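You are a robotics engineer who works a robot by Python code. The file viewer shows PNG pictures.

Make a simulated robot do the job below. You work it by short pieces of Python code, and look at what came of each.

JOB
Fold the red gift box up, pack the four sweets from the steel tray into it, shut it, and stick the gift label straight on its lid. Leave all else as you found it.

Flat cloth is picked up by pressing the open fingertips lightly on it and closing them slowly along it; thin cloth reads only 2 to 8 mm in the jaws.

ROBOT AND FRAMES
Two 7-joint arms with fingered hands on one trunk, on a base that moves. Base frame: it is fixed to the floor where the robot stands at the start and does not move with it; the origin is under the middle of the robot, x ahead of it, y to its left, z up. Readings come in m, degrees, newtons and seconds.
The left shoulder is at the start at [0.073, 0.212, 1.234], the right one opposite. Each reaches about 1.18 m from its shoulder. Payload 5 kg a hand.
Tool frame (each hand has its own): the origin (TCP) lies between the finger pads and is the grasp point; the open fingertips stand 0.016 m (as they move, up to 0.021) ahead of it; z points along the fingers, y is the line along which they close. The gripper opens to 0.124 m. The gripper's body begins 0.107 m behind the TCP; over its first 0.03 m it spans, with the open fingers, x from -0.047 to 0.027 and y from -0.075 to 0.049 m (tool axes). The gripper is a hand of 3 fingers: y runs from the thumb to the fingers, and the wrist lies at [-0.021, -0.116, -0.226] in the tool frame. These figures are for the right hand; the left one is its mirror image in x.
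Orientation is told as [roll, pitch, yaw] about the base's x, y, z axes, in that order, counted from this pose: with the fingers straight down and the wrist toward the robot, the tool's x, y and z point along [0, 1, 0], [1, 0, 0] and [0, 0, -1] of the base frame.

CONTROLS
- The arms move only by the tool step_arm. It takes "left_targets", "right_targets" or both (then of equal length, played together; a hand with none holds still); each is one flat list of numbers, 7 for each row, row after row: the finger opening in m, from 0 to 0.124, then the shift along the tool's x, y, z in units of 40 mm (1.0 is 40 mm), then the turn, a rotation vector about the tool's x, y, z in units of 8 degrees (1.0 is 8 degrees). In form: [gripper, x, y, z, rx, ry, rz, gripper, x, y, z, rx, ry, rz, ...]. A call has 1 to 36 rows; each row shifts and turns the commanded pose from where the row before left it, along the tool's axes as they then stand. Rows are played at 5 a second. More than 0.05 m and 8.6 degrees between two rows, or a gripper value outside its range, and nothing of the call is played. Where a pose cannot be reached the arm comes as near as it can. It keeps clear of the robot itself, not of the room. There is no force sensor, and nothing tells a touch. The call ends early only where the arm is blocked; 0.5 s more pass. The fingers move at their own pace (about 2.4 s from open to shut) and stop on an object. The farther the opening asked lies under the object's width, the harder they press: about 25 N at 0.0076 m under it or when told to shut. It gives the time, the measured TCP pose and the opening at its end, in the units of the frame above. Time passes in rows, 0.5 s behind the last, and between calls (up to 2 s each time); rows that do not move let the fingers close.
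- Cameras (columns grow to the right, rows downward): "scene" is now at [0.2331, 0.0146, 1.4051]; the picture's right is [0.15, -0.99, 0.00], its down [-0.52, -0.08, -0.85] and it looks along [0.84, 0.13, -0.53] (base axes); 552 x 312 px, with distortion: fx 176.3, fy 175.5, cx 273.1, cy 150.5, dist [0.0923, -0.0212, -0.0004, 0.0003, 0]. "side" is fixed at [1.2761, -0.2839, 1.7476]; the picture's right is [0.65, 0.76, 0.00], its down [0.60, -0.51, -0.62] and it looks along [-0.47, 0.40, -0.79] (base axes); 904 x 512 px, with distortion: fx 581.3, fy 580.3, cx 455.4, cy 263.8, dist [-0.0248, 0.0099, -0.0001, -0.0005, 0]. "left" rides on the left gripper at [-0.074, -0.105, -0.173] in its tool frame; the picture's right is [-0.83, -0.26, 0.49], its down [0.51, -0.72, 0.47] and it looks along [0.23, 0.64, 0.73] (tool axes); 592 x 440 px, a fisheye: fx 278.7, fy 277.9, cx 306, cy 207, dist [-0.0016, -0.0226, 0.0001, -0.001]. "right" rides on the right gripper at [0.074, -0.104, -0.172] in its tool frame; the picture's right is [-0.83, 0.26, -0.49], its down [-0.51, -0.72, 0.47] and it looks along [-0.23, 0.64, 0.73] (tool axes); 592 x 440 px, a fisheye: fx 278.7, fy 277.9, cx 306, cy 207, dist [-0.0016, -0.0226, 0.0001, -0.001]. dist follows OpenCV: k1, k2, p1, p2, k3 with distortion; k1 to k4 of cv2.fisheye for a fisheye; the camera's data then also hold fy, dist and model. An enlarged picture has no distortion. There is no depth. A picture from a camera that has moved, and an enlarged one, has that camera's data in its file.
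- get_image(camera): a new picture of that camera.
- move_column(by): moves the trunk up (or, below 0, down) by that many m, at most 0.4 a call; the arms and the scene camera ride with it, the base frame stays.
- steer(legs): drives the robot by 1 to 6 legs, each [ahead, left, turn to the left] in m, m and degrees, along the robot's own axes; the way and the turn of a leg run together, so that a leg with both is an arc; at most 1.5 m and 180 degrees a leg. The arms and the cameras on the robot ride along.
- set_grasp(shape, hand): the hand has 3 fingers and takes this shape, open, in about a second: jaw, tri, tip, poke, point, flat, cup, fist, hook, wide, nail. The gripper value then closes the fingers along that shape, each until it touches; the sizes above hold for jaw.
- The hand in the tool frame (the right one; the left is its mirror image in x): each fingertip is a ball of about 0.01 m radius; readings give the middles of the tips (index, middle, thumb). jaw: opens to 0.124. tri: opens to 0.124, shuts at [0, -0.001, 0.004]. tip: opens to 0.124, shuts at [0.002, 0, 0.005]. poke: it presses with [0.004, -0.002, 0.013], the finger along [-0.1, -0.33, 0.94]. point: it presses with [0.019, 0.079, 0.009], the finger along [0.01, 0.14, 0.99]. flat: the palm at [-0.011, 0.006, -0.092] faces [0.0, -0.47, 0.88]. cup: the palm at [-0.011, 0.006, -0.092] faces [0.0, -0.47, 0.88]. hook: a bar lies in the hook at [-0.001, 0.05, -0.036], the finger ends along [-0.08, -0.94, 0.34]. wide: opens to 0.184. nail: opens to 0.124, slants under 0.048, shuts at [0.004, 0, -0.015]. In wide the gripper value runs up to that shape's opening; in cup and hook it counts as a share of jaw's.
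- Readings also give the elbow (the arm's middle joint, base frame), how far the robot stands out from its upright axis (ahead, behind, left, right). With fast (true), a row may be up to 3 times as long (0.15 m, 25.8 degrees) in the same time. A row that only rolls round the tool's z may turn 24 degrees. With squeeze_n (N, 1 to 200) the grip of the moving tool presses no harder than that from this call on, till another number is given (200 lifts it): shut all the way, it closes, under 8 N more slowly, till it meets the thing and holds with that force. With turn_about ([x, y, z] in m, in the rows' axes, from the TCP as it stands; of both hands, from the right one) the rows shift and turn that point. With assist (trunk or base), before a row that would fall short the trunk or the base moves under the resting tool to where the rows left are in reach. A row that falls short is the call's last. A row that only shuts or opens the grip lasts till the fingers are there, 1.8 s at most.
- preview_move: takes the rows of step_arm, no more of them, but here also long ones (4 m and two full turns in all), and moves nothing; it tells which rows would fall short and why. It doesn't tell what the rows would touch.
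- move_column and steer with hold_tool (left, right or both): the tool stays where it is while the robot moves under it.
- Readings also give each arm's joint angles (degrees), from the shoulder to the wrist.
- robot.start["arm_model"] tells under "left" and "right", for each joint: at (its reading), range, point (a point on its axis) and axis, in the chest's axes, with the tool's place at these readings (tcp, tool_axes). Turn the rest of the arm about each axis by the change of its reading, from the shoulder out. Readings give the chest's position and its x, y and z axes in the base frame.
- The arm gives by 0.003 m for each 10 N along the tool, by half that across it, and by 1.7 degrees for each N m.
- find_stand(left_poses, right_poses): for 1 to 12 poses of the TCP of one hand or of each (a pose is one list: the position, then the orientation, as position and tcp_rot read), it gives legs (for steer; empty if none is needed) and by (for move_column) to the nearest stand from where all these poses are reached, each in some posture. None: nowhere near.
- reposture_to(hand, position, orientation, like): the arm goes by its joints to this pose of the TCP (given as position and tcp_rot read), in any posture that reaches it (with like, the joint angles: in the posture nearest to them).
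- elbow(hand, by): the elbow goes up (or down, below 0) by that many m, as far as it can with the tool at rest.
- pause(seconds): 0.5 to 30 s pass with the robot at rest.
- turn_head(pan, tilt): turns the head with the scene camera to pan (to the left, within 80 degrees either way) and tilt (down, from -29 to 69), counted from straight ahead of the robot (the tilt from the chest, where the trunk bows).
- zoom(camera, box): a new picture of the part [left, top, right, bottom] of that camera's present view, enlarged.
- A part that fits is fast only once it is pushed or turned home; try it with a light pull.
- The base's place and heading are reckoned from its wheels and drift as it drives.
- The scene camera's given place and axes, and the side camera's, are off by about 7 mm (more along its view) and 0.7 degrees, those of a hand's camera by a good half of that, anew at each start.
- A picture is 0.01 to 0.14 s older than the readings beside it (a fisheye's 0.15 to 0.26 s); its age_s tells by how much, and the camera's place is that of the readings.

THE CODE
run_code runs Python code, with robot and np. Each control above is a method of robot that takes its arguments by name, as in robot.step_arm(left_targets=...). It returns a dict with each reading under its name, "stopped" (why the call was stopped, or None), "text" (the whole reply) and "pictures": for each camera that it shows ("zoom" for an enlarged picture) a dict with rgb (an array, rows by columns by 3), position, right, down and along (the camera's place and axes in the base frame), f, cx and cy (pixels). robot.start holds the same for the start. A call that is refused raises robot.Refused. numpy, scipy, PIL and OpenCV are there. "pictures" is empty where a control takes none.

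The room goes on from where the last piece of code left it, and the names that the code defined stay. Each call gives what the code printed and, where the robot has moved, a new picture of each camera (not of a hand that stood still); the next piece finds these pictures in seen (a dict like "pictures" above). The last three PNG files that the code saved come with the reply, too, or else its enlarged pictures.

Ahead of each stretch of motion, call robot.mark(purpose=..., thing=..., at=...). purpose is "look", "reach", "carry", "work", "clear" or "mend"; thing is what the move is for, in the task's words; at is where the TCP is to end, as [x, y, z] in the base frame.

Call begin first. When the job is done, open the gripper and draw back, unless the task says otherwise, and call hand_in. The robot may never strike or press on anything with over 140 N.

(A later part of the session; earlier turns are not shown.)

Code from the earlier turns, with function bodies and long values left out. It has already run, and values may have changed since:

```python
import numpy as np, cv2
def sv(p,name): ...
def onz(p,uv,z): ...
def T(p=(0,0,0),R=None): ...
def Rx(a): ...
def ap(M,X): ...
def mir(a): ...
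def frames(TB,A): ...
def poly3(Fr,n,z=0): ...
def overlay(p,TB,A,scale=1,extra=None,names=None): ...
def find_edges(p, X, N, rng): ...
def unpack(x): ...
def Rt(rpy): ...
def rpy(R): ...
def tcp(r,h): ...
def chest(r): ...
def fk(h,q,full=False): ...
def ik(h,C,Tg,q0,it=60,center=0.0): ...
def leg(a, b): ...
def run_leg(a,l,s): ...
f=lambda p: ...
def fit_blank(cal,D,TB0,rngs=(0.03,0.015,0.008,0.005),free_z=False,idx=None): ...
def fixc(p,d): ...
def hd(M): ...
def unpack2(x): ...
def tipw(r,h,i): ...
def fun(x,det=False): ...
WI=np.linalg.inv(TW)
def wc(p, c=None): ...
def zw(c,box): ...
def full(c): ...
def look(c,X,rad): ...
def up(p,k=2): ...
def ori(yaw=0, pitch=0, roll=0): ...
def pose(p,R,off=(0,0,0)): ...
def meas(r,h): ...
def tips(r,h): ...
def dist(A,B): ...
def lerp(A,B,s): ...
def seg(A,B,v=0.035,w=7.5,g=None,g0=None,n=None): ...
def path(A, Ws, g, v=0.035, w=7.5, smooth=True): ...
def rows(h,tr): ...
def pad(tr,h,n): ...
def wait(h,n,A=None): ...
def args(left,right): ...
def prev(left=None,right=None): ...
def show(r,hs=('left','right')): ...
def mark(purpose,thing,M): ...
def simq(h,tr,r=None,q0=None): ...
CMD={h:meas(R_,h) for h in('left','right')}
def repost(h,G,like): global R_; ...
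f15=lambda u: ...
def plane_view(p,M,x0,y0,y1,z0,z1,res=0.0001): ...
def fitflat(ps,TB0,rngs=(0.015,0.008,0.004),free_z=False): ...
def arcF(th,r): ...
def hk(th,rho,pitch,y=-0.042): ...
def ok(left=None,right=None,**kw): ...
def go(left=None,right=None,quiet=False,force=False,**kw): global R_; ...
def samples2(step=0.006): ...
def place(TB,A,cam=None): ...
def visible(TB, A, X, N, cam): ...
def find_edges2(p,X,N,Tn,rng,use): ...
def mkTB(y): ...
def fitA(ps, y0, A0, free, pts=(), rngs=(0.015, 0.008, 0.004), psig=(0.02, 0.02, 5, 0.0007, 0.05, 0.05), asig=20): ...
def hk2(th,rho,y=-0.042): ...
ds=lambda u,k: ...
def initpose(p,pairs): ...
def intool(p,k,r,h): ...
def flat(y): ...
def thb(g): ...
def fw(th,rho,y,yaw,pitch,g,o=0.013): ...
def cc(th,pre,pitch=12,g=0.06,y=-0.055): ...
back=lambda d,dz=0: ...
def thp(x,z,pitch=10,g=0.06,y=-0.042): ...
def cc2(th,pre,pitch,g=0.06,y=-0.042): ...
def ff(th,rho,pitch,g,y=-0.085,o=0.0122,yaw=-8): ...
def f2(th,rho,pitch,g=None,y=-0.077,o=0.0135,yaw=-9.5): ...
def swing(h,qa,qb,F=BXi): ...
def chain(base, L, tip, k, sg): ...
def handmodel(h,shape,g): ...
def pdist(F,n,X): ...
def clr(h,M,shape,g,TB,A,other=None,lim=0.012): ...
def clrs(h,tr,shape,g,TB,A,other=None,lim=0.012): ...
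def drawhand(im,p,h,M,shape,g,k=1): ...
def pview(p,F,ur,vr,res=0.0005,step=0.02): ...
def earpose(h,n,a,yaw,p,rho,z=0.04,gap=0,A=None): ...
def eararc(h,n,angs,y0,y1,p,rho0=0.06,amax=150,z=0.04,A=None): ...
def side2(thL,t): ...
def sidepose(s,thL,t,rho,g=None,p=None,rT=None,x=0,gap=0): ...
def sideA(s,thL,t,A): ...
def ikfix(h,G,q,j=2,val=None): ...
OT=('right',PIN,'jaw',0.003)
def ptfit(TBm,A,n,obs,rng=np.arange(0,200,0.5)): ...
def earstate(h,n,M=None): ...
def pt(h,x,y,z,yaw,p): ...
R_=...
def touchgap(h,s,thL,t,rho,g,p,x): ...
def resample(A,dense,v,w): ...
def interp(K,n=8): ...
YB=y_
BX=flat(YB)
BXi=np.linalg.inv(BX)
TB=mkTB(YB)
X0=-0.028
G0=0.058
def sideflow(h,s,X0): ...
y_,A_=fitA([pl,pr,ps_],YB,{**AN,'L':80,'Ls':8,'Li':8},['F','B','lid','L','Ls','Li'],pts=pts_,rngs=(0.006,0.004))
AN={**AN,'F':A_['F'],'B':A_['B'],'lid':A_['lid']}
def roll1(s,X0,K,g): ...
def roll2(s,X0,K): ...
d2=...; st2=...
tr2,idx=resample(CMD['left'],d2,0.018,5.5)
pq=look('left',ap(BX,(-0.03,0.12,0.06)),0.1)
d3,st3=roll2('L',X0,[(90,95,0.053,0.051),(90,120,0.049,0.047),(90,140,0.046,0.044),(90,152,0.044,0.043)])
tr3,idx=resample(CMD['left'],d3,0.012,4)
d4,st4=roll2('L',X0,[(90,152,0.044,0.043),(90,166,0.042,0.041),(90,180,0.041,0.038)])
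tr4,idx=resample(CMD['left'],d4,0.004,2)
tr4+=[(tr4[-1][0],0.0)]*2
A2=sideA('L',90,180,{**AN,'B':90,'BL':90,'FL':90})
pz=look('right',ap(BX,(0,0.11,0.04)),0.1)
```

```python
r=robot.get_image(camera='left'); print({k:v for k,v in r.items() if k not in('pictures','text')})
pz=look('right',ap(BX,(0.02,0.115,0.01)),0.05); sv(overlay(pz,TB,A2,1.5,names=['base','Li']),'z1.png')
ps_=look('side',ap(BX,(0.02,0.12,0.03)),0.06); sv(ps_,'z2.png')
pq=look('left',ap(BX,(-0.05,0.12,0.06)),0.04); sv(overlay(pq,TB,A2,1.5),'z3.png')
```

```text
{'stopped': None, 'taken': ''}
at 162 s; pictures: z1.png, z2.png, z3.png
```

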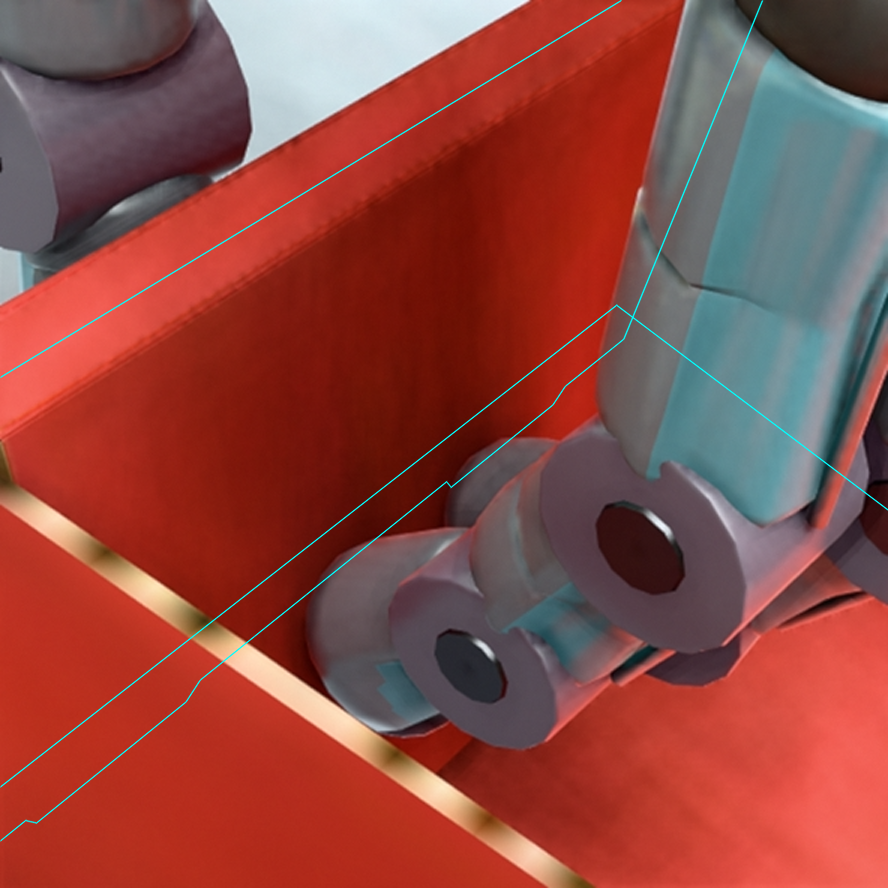

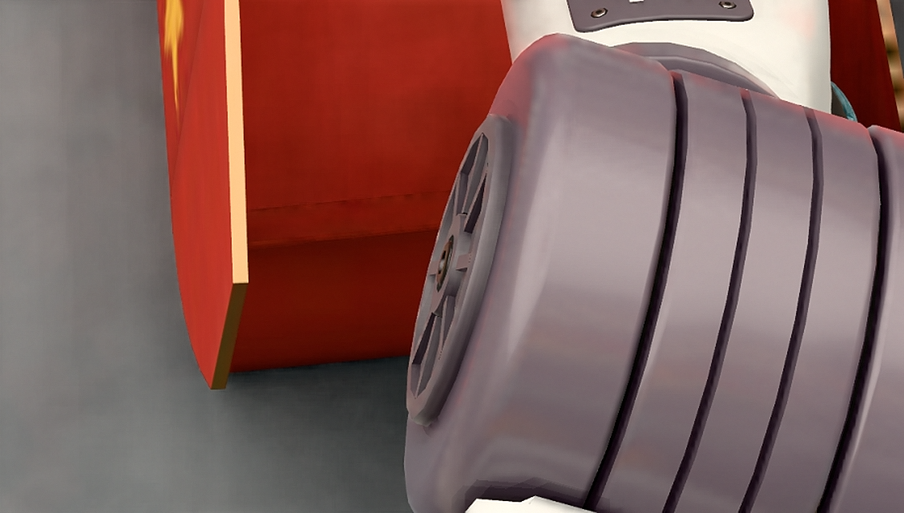

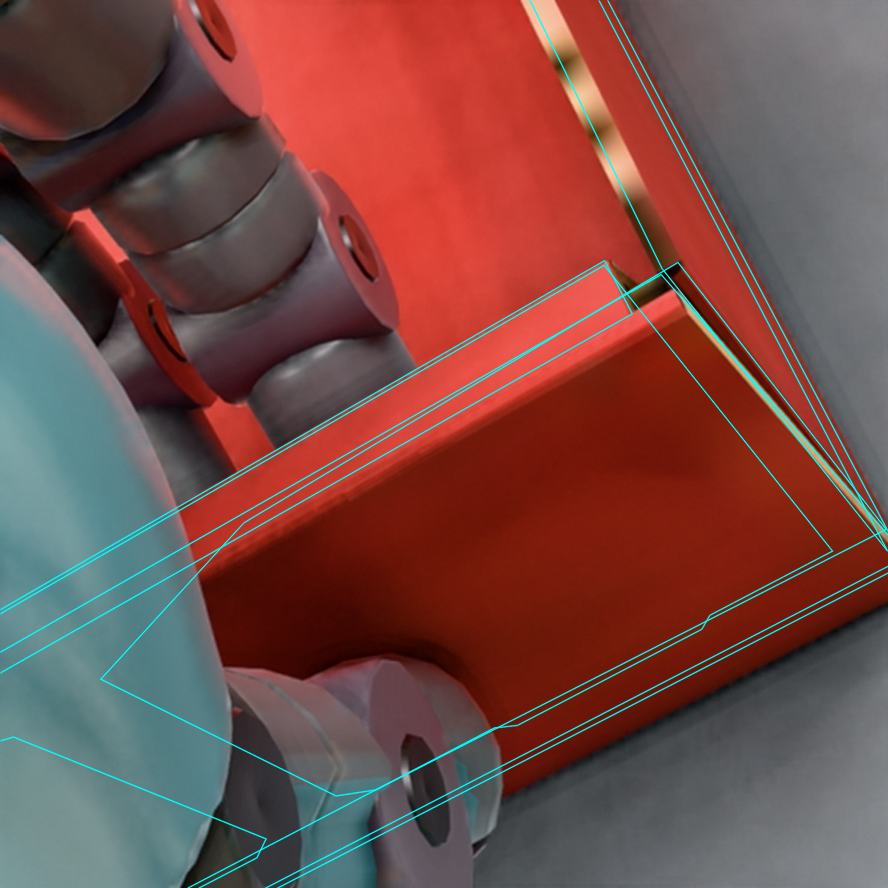

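```python
for z in (0,0.003,0.006):
    print(z,np.round(ap(BXi,onz(pz,[ds((440,775),1.5),ds((470,740),1.5)],z)),4).tolist())
print(np.round(ap(BXi,onz(pz,[ds((5,435),1.5),ds((680,8),1.5),ds((5,310),1.5),ds((530,2),1.5)],0.0765)),4).tolist())
r=robot.preview_move(left_targets=rows('left',wait('left',1))); print(r['text']); 
t=r['text'].split('(base frame):')[1].split('\n')[0]; print(np.round(ap(BXi@WI,np.array(eval(t))),4))
```

```text
0 [[-0.0159, 0.0967, 0.0], [-0.0086, 0.0972, 0.0]]
0.003 [[-0.0183, 0.0959, 0.003], [-0.0111, 0.0964, 0.003]]
0.006 [[-0.0207, 0.0951, 0.006], [-0.0135, 0.0956, 0.006]]
[[-0.0738, 0.118, 0.0765], [0.0316, 0.118, 0.0765], [-0.0631, 0.1265, 0.0765], [0.0152, 0.1268, 0.0765]]
every row is in reach
left fingertips at the last pose, as now bent (base frame): [[1.046, 0.0, 0.857], [1.03, -0.018, 0.857], [1.069, -0.028, 0.86]]
[[-0.0361  0.1058  0.0343]
 [-0.0121  0.1043  0.0343]
 [-0.0283  0.1412  0.0373]]
at 162 s; pictures: scene, side
```

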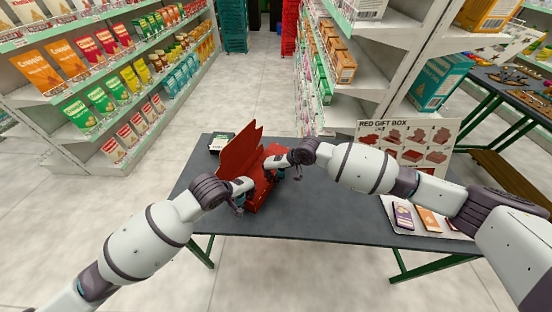

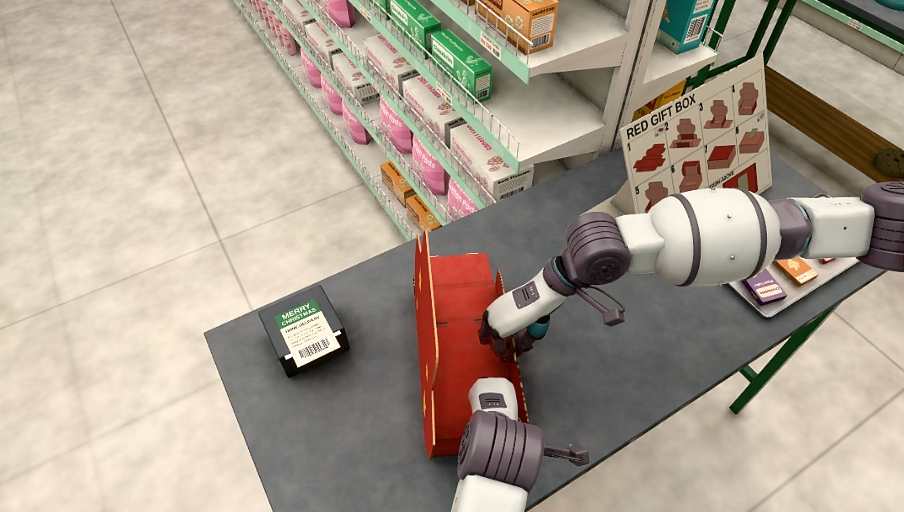

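```python
M0=CMD['left']; tl=BXi@M0; piv=ap(tl,(0,-0.0175,0.0015))
tr=[(BX@T(piv)@T(R=Rx(-a))@T(-piv)@tl,0.0) for a in (3,6,9,12)]
print(np.round(ap(BXi@tr[-1][0],(0,0.02,0.004)),4),np.round(ap(tl,(0,0.02,0.004)),4))
tr+=[(tr[-1][0],0.0)]*2
if ok(tr): r=go(tr,squeeze_n=35)
print(np.round(ap(BXi,tips(R_,'left')),4))
pz=look('right',ap(BX,(0,0.11,0.04)),0.08); sv(overlay(pz,TB,A2,1.5,names=['base','Li']),'z1.png')
```

```text
[-0.028   0.1053  0.0422] [-0.028   0.1053  0.0344]
left tcp [-0.1821  0.1075  0.0431] err mm [2.5 0.5 0.2] rot err [ 0.2 -0.2  0.2] w 0.0186 q [9.6, 41.3, -33.3, 129.9, 17.9, -59.1, 23.3] elbow [-0.61  0.51  0.18]
    tips(tool) [[-0.0074, 0.0174, 0.0055], [0.0145, 0.0177, 0.0044], [-0.0009, -0.0151, 0.0014]] W [[-0.1696, 0.0925, 0.0405], [-0.1592, 0.1118, 0.0418], [-0.1955, 0.1136, 0.0391]]
[[-0.0337  0.1057  0.0405]
 [-0.0118  0.1056  0.0418]
 [-0.0273  0.1384  0.0391]]
at 164 s; pictures: scene, left, side, z1.png
```

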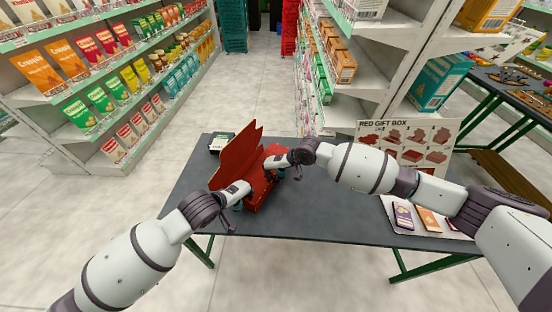

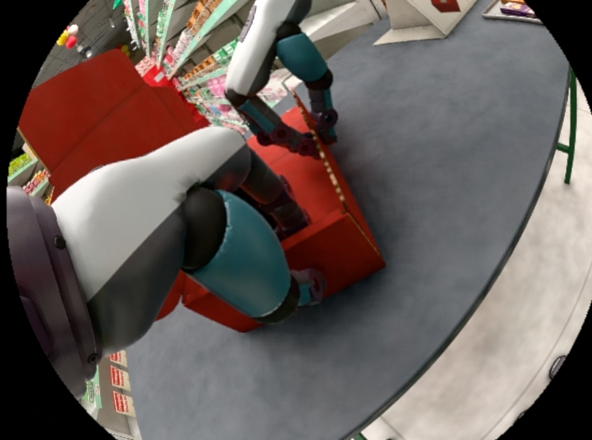

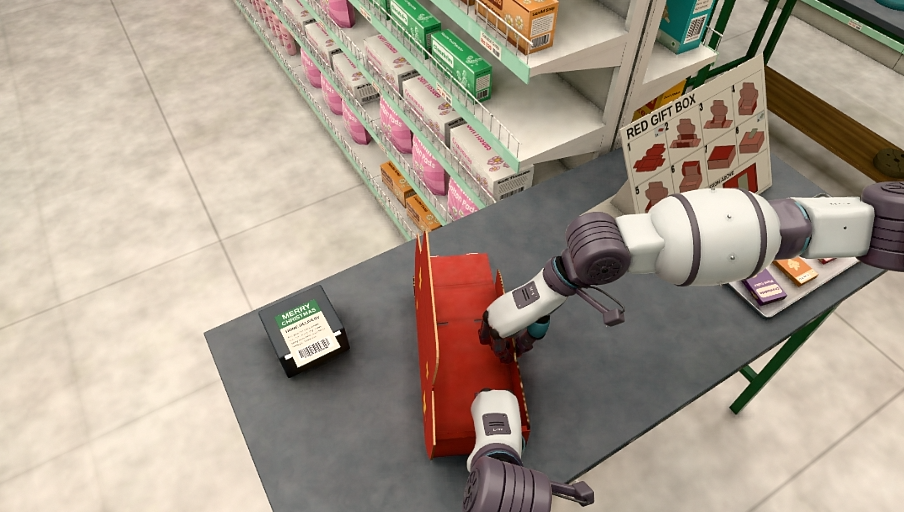

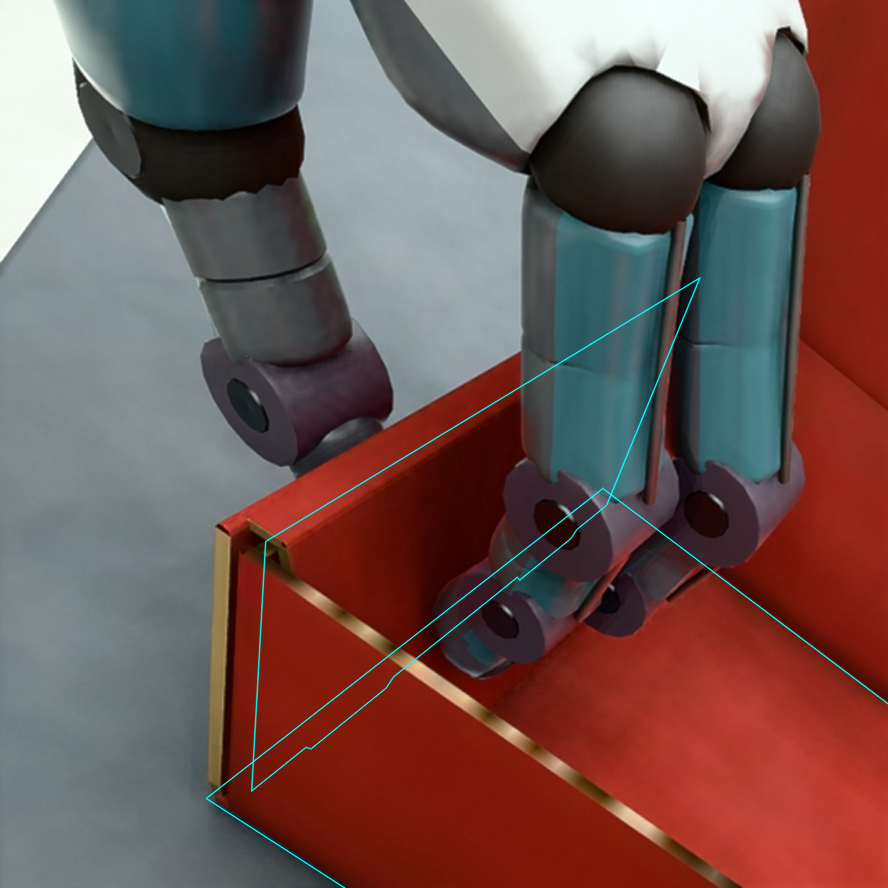

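```python
print(np.round(ap(BXi,onz(pz,[ds((497,703),1.5),ds((560,660),1.5)],0.001)),4).tolist())
pz2=look('right',ap(BX,(0.0,0.11,0.005)),0.035); sv(pview(pz2,BX@T((0,0,0.0005)),(-0.04,0.06),(0.07,0.135),0.000125,0.01),'z1.png')
pz3=look('right',ap(BX,(-0.075,0.122,0.07)),0.02)
YZl=np.array([[0,0,1],[-1,0,0],[0,-1,0.]])
sv(pview(pz3,BX@T((-0.0735,0,0),YZl),(-0.14,-0.105),(-0.09,-0.06),0.00005,0.005),'z2.png')
pz4=look('right',ap(BX,(0,-0.12,0.0)),0.08); sv(overlay(pz4,TB,A2,1.5),'z3.png')
```

```text
[[-0.0142, 0.1028, 0.001], [0.0096, 0.1001, 0.001]]
at 167 s; pictures: z1.png, z2.png, z3.png
```

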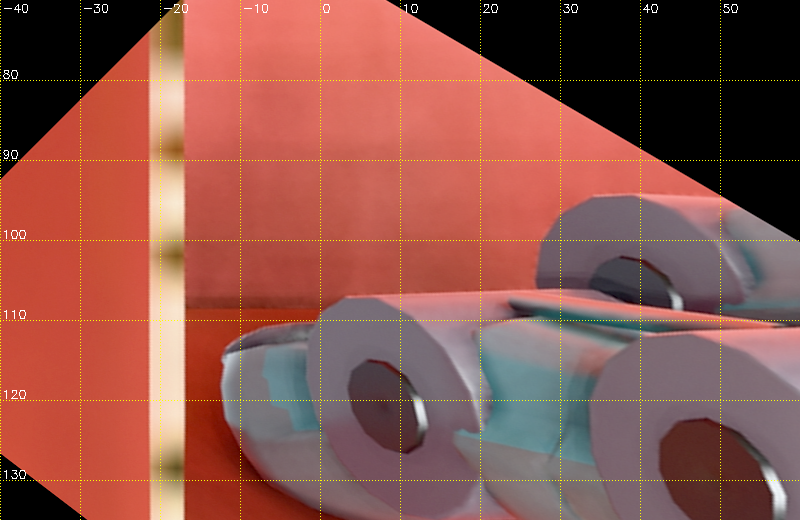

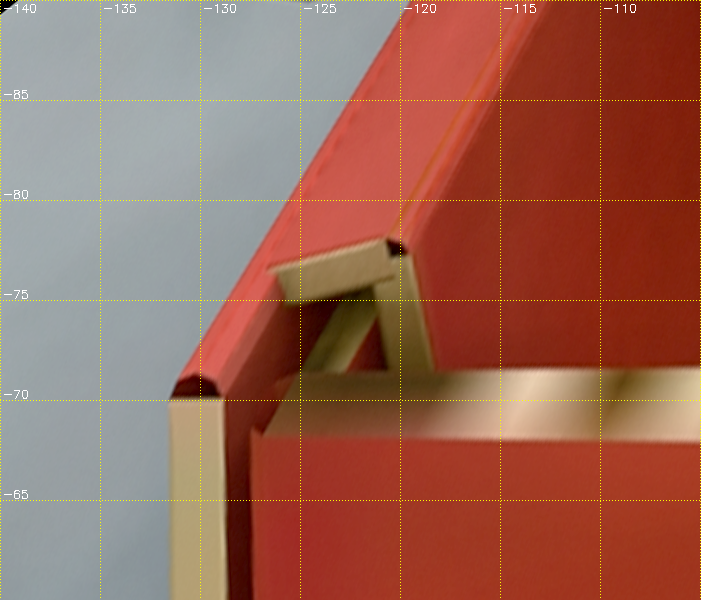

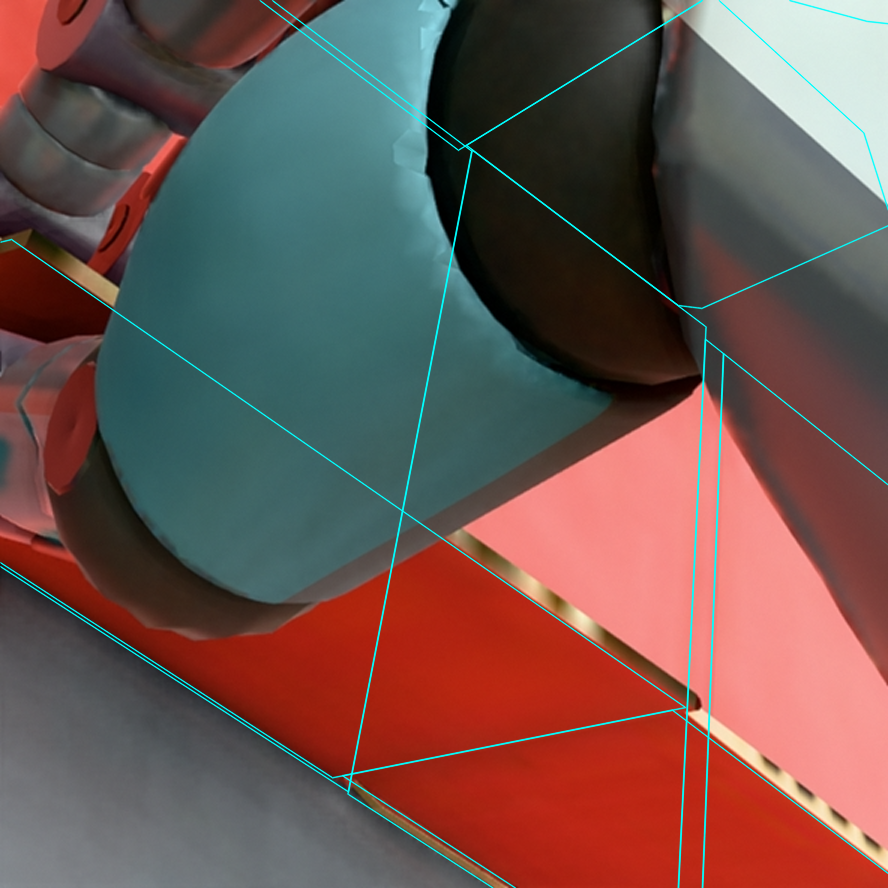

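```python
M0=CMD['left']; tl=BXi@M0; piv=ap(tl,(0,-0.015,0.0015))
tr=[(BX@T(piv+[0,0.0003*a,0])@T(R=Rx(-a))@T(-piv)@tl,0.0) for a in (2.5,5,7.5,10)]
tr+=[(tr[-1][0],0.0)]*3
clrs('left',tr[-1:],'jaw',0.012,TB,A2,OT,0.006)
if ok(tr): r=go(tr,squeeze_n=50)
print(np.round(ap(BXi,tips(R_,'left')),4))
pz2=look('right',ap(BX,(0.0,0.11,0.005)),0.035); sv(pview(pz2,BX@T((0,0,0.0005)),(-0.04,0.06),(0.07,0.135),0.000125,0.01),'z1.png')
pz3=look('right',ap(BX,(-0.075,0.122,0.07)),0.02)
sv(pview(pz3,BX@T((-0.0735,0,0),YZl),(-0.14,-0.105),(-0.09,-0.06),0.00005,0.005),'z2.png')
```

```text
row 0 {'FL/index': 0, 'FL/indextip': -5, 'FL/middle': 3, 'FL/middletip': -5, 'FL/thumbtip': 1, 'L/index': 3, 'L/indextip': -2, 'L/middle': 5, 'L/middletip': -2, 'L/thumbtip': -2, 'Ls/index': -2, 'Ls/indextip': 2, 'Ls/middle': 0, 'Ls/middletip': 3, 'Li/index': -3, 'Li/indextip': -8, 'Li/middle': -1, 'Li/middletip': -8, 'Li/thumbtip': 4}
left tcp [-0.1867  0.1088  0.0435] err mm [ 1.3  0.  -1.8] rot err [0.2 0.2 0. ] w 0.0112 q [2.0, 42.1, -30.0, 130.4, 11.2, -45.4, 24.6] elbow [-0.66  0.52  0.18]
    tips(tool) [[-0.0089, 0.0137, 0.0042], [0.0153, 0.0137, 0.0047], [-0.0008, -0.0109, 0.0024]] W [[-0.1783, 0.0942, 0.044], [-0.1667, 0.1155, 0.0436], [-0.1954, 0.1126, 0.0376]]
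[[-0.0362  0.1141  0.044 ]
 [-0.012   0.114   0.0436]
 [-0.0281  0.1379  0.0376]]
at 170 s; pictures: scene, left, side, z1.png, z2.png
```

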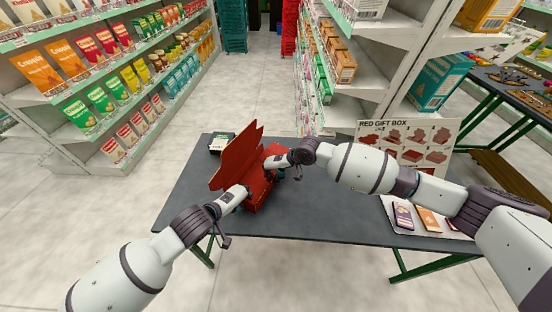

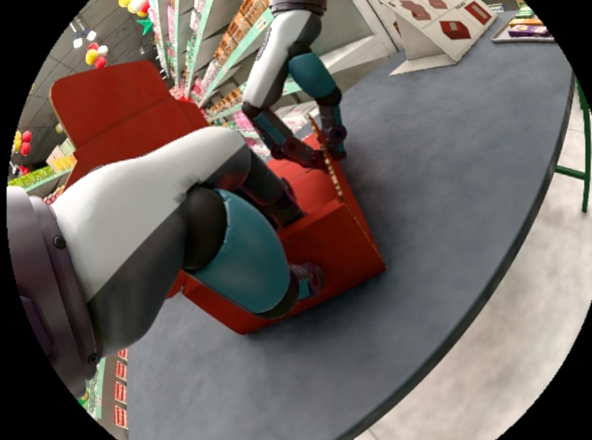

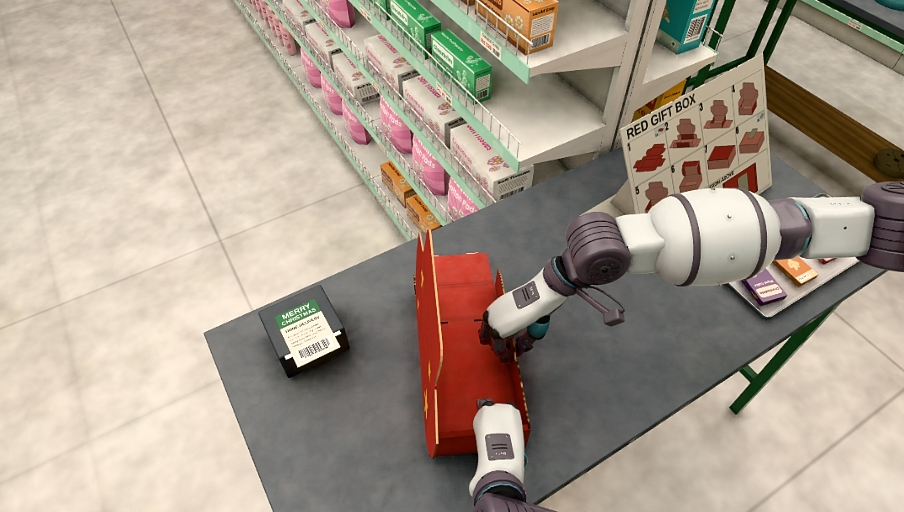

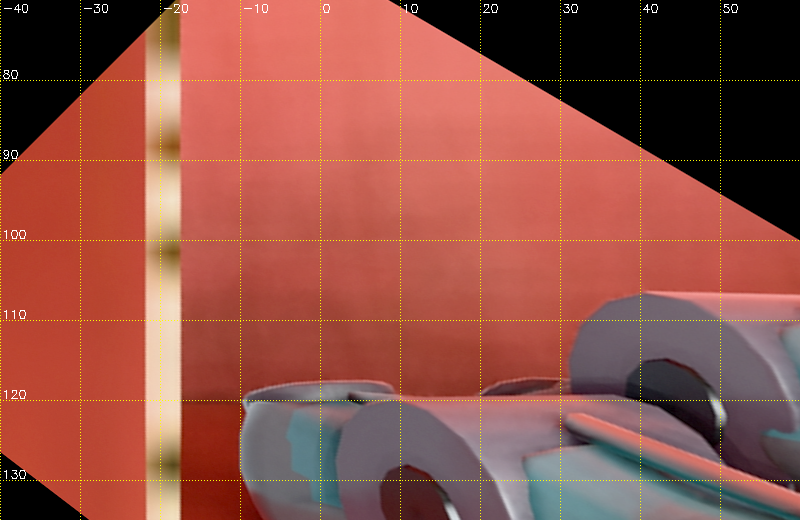

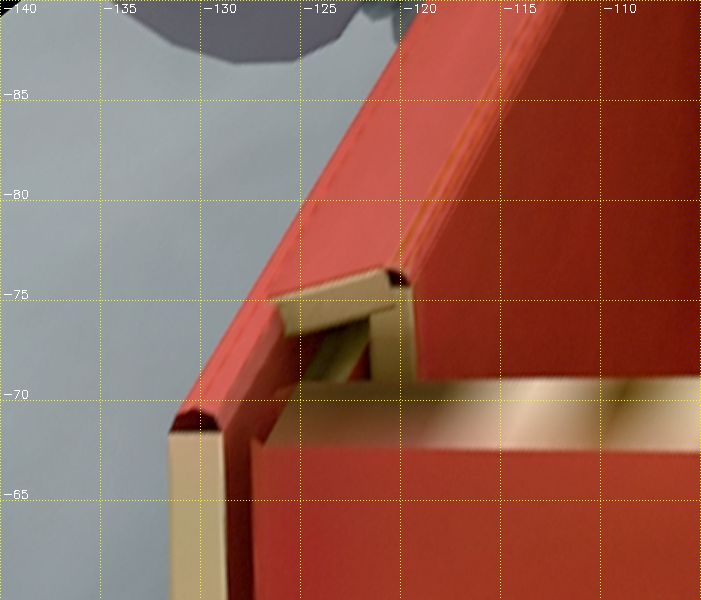

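```python
M0=CMD['left']; tl=BXi@M0; piv=ap(tl,(0,-0.011,0.0024))
tr=[(BX@T(piv+[0,-0.0002*a,0])@T(R=Rx(a))@T(-piv)@tl,0.0) for a in (4,8,12)]
if ok(tr): r=go(tr)
pz3=look('right',ap(BX,(-0.075,0.122,0.07)),0.02)
sv(pview(pz3,BX@T((-0.0735,0,0),YZl),(-0.14,-0.105),(-0.09,-0.06),0.00005,0.005),'z2.png')
pz2=look('right',ap(BX,(0.0,0.11,0.005)),0.05); sv(pview(pz2,BX@T((0,0,0.0005)),(-0.04,0.08),(0.07,0.135),0.000125,0.01),'z1.png')
```

```text
left tcp [-0.1837  0.1094  0.0436] err mm [1.4 2.2 0.4] rot err [ 0.  -0.4  0.2] w 0.0113 q [10.6, 41.4, -33.7, 129.9, 19.2, -61.0, 23.2] elbow [-0.61  0.51  0.18]
    tips(tool) [[-0.0079, 0.0115, 0.0039], [0.0149, 0.0132, 0.0032], [-0.0007, -0.0125, 0.003]] W [[-0.1768, 0.0968, 0.0413], [-0.1647, 0.1162, 0.0423], [-0.1945, 0.1143, 0.0388]]
at 170 s; pictures: scene, left, side, z2.png, z1.png
```

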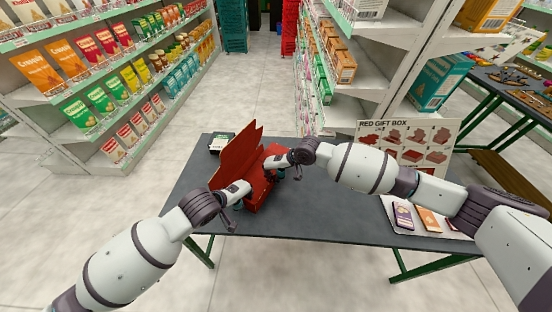

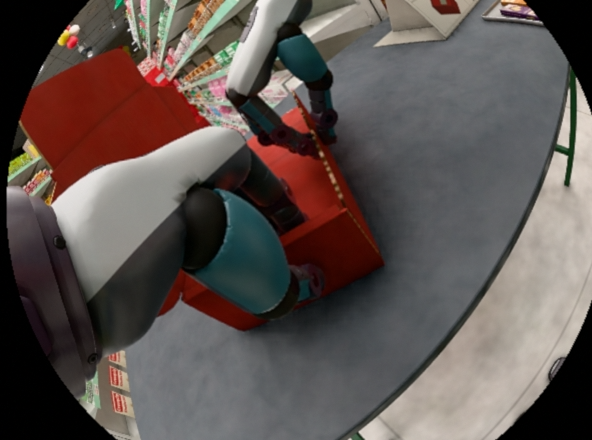

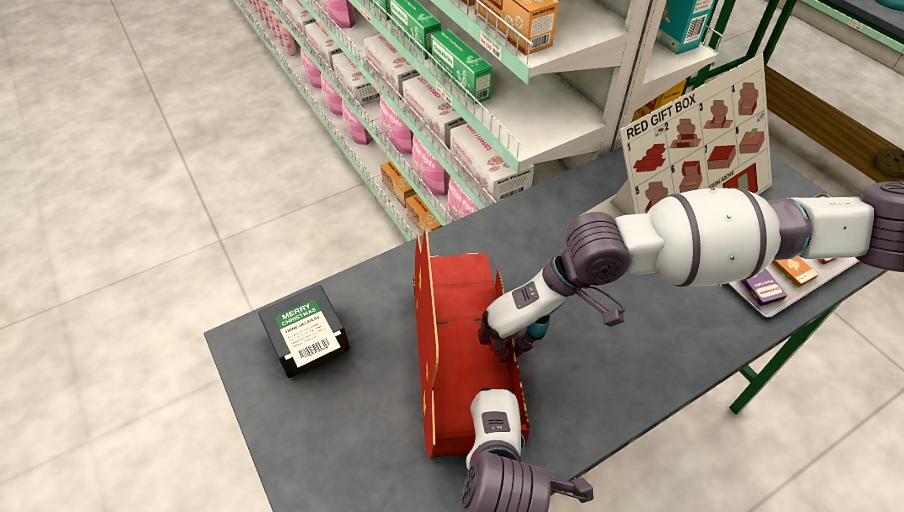

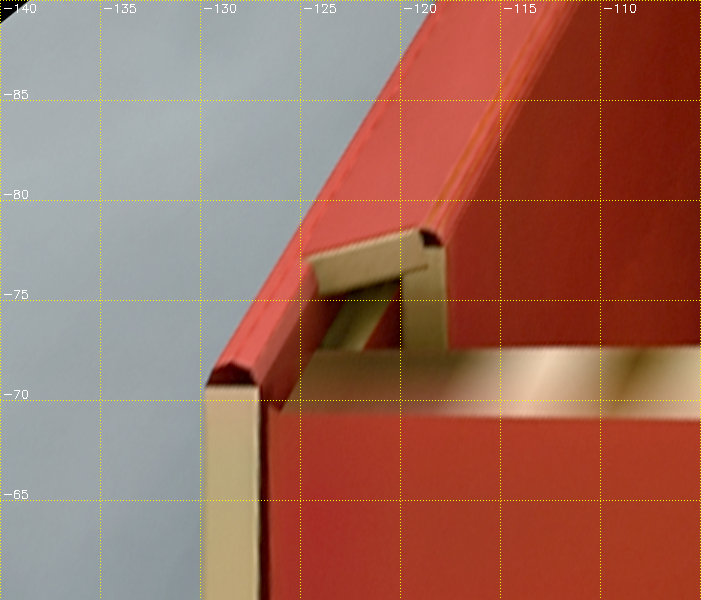

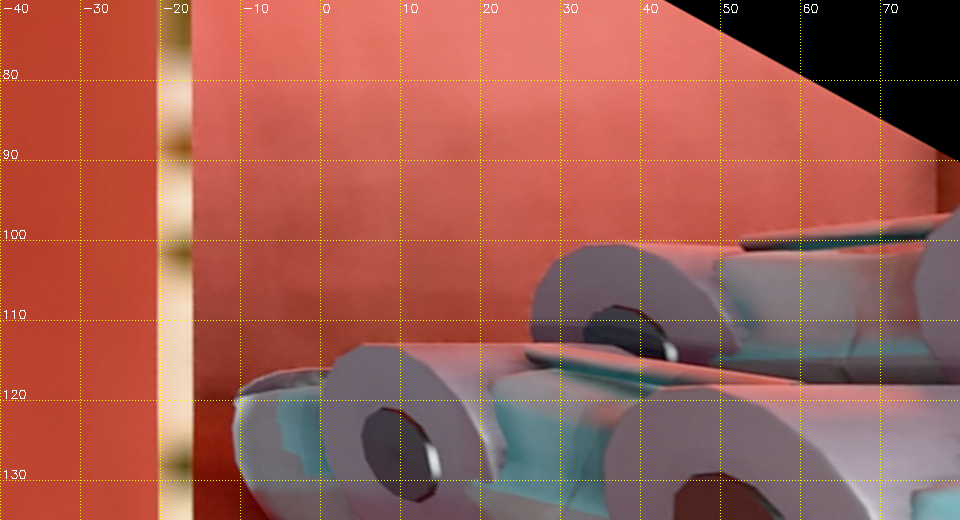

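```python
mark('clear','red gift box (left side wall)',CMD['left'])
r=go([(CMD['left'],0.045)])
pz3=look('right',ap(BX,(-0.075,0.122,0.07)),0.02)
sv(pview(pz3,BX@T((-0.0735,0,0),YZl),(-0.14,-0.105),(-0.09,-0.06),0.00005,0.005),'z2.png')
pz2=look('right',ap(BX,(0.0,0.11,0.03)),0.08); sv(up(pz2,1.5),'z1.png')
```

```text
left tcp [-0.1829  0.1076  0.0431] err mm [ 2.1  0.5 -0.1] rot err [ 0.  -0.4  0.2] w 0.0437 q [10.7, 41.2, -33.8, 129.8, 19.0, -61.1, 23.2] elbow [-0.6   0.51  0.18]
    tips(tool) [[-0.0078, 0.0318, 0.0045], [0.0146, 0.0323, 0.0051], [-0.0004, -0.0329, 0.0038]] W [[-0.1582, 0.0857, 0.043], [-0.1472, 0.1053, 0.0426], [-0.2114, 0.1223, 0.0347]]
at 173 s; pictures: scene, left, side, z2.png, z1.png
```

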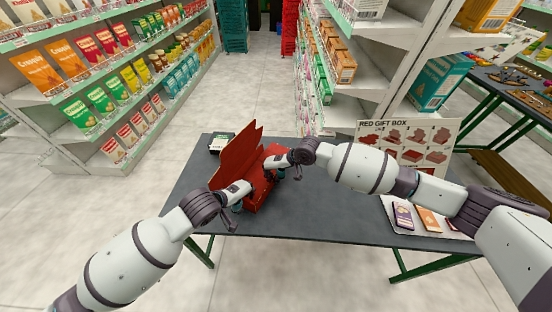

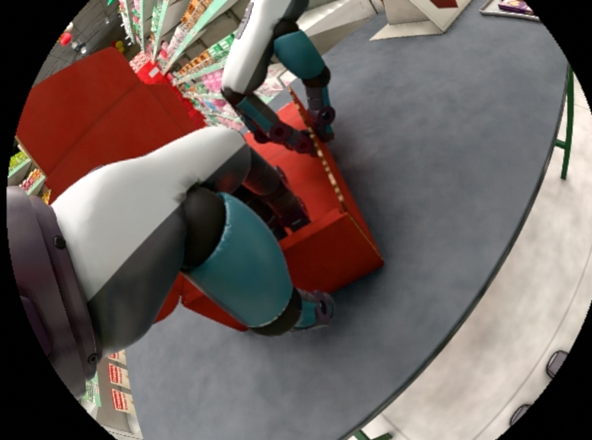

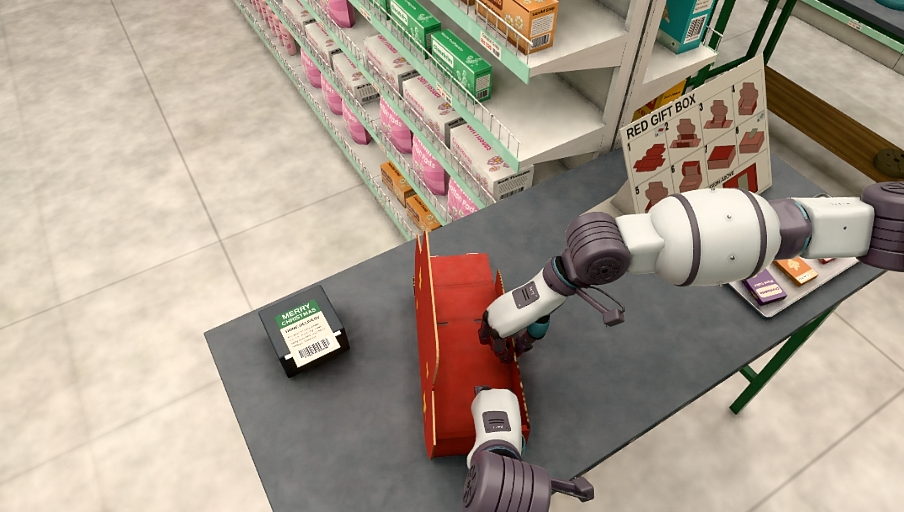

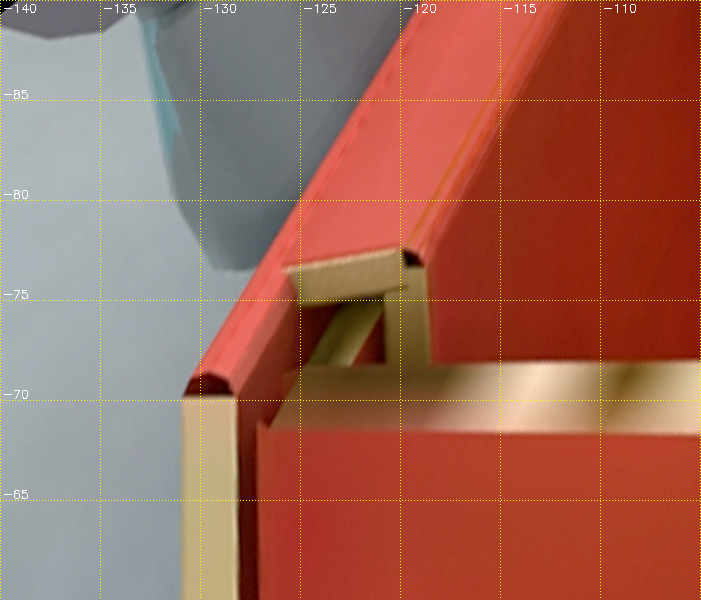

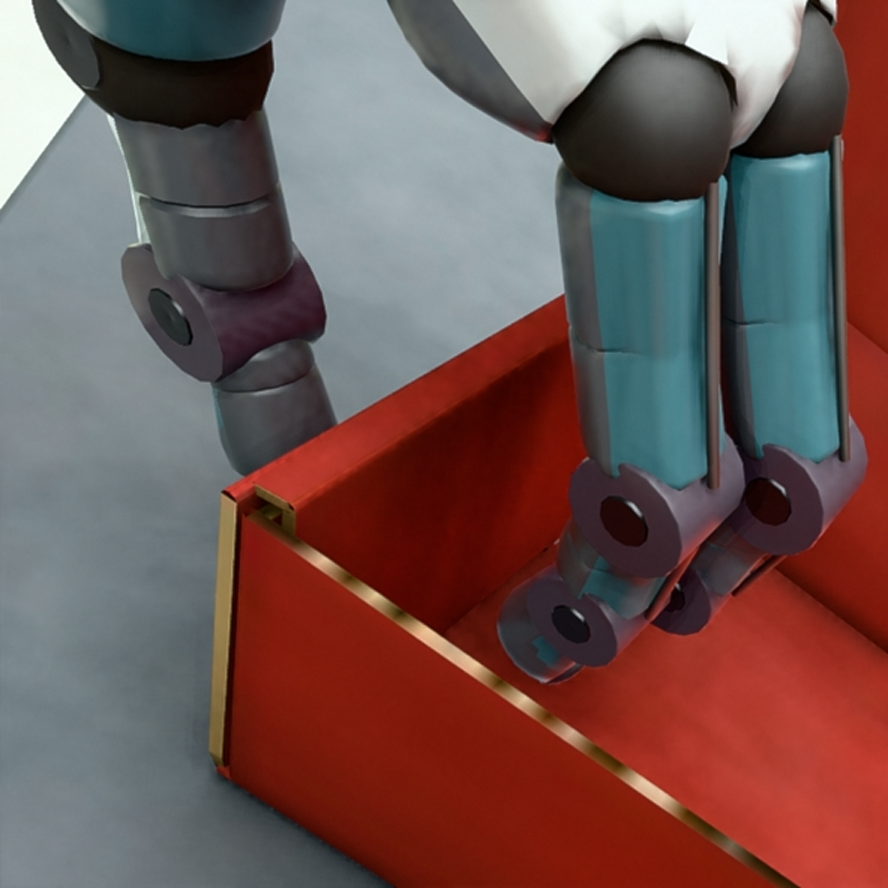

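```python
AN={**AN,'L':90,'Ls':90,'Li':90,'BL':90,'FL':90,'B':89,'F':89}
pr=full('right'); pl=full('left'); ps_=look('side',(-0.05,0.07,0.05),0.38)
YB,AN=fitA([pl,pr,ps_],YB,AN,['F','B','lid','tuck'],rngs=(0.012,0.006,0.004)); BX=flat(YB); BXi=np.linalg.inv(BX); TB=mkTB(YB)
sv(overlay(ps_,TB,AN,1),'z1.png')
B2=flat((-0.105,-0.02,-55))
PLloc=pose((-0.0782,0.03,0.048),ori(0,0))
for j3 in (20,0,-20,-40,-60):
    q=np.array(R_['left_joint angles']); print('j3',j3)
    for G in [BX@pose((-0.05,0.08,0.11),ori(-45,0)),BX@PLloc,lerp(BX,B2,0.5)@PLloc,B2@PLloc]:
        q,el,e=ikfix('left',G,q,2,j3); print('  ',np.round(q),np.round(el,2),round(e,4))
```

```text
pose [-0.0594  0.0748 61.7446 -0.0002 -0.0009  0.0273] n [102, 167, 221] med 0.52 {'F': (86.1, 0.4), 'B': (88.3, 0.3), 'lid': (8.5, 0.7), 'tuck': (3.4, 2.2)}
j3 20
   [  7. -68.  20. 129. -41. -57. -33.] [-0.61 -0.23  0.36] 0.0
   [ 10. -68.  20. 108. -89. -53.  47.] [-0.6  -0.23  0.36] 0.0
   [  3. -61.  20. 126. -27. -61. -45.] [-0.63 -0.2   0.3 ] 0.0
   [  17.  -33.   20.  116.    1. -104.  -76.] [-0.55 -0.04  0.16] 0.0
j3 0
   [  0. -44.   0. 129. -40. -74. -12.] [-0.65 -0.12  0.21] 0.0
   [  4. -50.   0. 108. -78. -72.  50.] [-0.63 -0.16  0.24] 0.0
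   [ -3. -36.   0. 126. -26. -73. -19.] [-0.68 -0.07  0.17] 0.0
   [ 13.  -9.   0. 116.  22. -98. -49.] [-0.57  0.14  0.08] 0.0
j3 -20
   [  7.  -6. -20. 129. -25. -97.  24.] [-0.62  0.15  0.08] 0.0
   [  10.  -22.  -20.  108.  -58. -101.   61.] [-0.6   0.02  0.11] 0.0
   [  3.  -1. -20. 126. -16. -86.  17.] [-0.66  0.19  0.07] 0.0
   [ 17.  18. -20. 116.  39. -83. -24.] [-0.54  0.35  0.1 ] 0.0
j3 -40
   [  23.   21.  -40.  129.   -5. -106.   56.] [-0.51  0.36  0.12] 0.0
   [  23.    2.  -40.  108.  -30. -121.   84.] [-0.5  0.2  0.1] 0.0
   [ 17.  23. -40. 126.  -3. -91.  47.] [-0.55  0.38  0.11] 0.0
   [ 29.  36. -40. 116.  47. -68.  -8.] [-0.48  0.47  0.19] 0.0
j3 -60
   [  40.   34.  -60.  129.    9. -105.   78.] [-0.42  0.46  0.21] 0.0
   [  40.   16.  -60.  108.    1. -127.  111.] [-0.39  0.31  0.16] 0.0
   [ 34.  36. -60. 126.   6. -91.  68.] [-0.46  0.46  0.19] 0.0
   [ 43.  45. -60. 116.  50. -56.   4.] [-0.43  0.53  0.27] 0.0
at 173 s; pictures: z1.png
```

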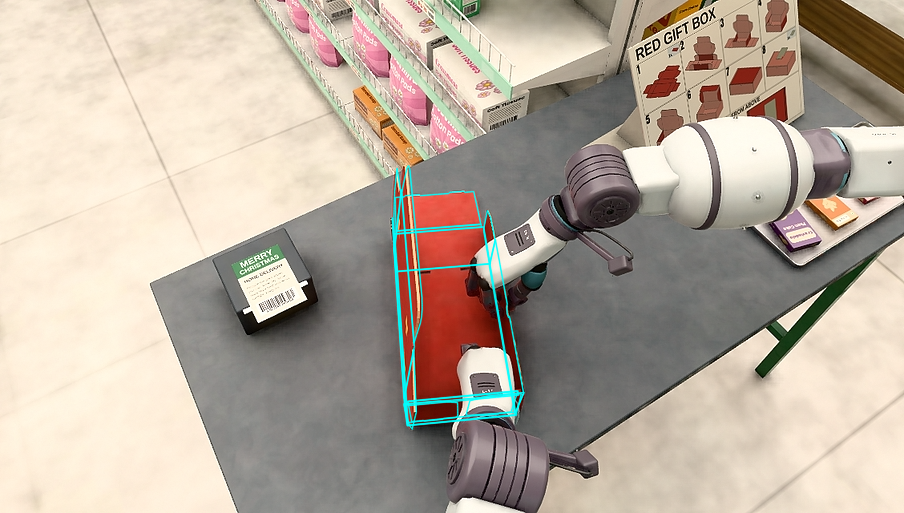

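```python
B1=flat((-0.085,0.04,-5))
Hn=BXi@T((0,0,0.006))@CMD['right']; print(np.round(Hn[:3,3],4))
LW=pose((-0.25,0.22,0.125),ori(-15,0))
trL=path(CMD['left'],[T((0,0,0.075))@CMD['left'],LW],0.04,v=0.035)
n=16; ss=[(1-np.cos(np.pi*(i+1)/n))/2*0.5+0.5*(i+1)/n for i in range(n)]
Bs=[lerp(BX,B1,s) for s in ss]
trR=[(BX@Hn,None)]*3+[(b@Hn,None) for b in Bs]
a=args(trL,trR)
for i,((Ml,_),(Mr,_)) in enumerate(zip(a['left'],a['right'])):
    o=clr('left',Ml,'jaw',0.044,Mr@np.linalg.inv(Hn),AN,('right',Mr,'jaw',0.003),0.02)
    if o: print(i,o)
print('right panel least Y',min(poly3(frames(b,AN),'Ri')[:,1].min() for b in Bs))
if ok(trL,trR): mark('carry','red gift box (turn it on the table)',trR[-1][0]); r=go(trL,trR)
pr=full('right'); pl=full('left'); ps_=look('side',(-0.05,0.04,0.05),0.38)
y_,A_=fitA([pl,pr,ps_],np.r_[-0.085,0.04,-3,0,0,0],AN,['F','B','lid','tuck'],rngs=(0.02,0.012,0.006,0.004))
sv(overlay(ps_,mkTB(y_),A_,1),'z1.png')
```

```text
[-0.0822 -0.0253  0.0445]
0 {'L/thumbtip': 17, 'Ls/indextip': 18, 'Ls/middletip': 18, 'Ls/thumbtip': 19, 'Li/indextip': 17, 'Li/middletip': 17}
5 {'DL/middle': 19}
right panel least Y -0.249947468571985
left tcp [-0.2511  0.2227  0.1245] err mm [-1.1  2.7 -0.5] rot err [ 0.3 -0.2 -0.1] w 0.0403 q [1.8, 55.2, -18.6, 143.3, 27.6, -73.6, 36.5] elbow [-0.65  0.59  0.27]
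    tips(tool) [[-0.0083, 0.0297, 0.005], [0.0142, 0.0294, 0.0043], [-0.0004, -0.0315, 0.0034]] W [[-0.2246, 0.2069, 0.1195], [-0.219, 0.2287, 0.1203], [-0.2816, 0.2305, 0.121]]
right tcp [-0.1695  0.0201  0.0454] err mm [-0.3 -1.9  0.9] rot err [-0.   0.1  0.1] w 0.0002 q [36.4, 28.7, -64.4, 123.3, 3.9, -93.8, 68.2] elbow [-0.42 -0.41  0.18]
    tips(tool) [[0.0077, 0.0062, 0.0051], [-0.0163, 0.0089, 0.0052], [-0.0018, -0.0105, 0.0029]] W [[-0.1633, 0.0278, 0.0402], [-0.1604, 0.0039, 0.0401], [-0.1799, 0.0182, 0.0425]]
pose [-0.102   0.0529 -1.3109 -0.0001  0.0018  0.0045] n [33, 37, 29] med 0.73 {'F': (92.0, 2.8), 'B': (76.7, 1.6), 'lid': (18.4, 2.3), 'tuck': (11.4, 2.1)}
at 177 s; pictures: scene, right, left, side, z1.png
```

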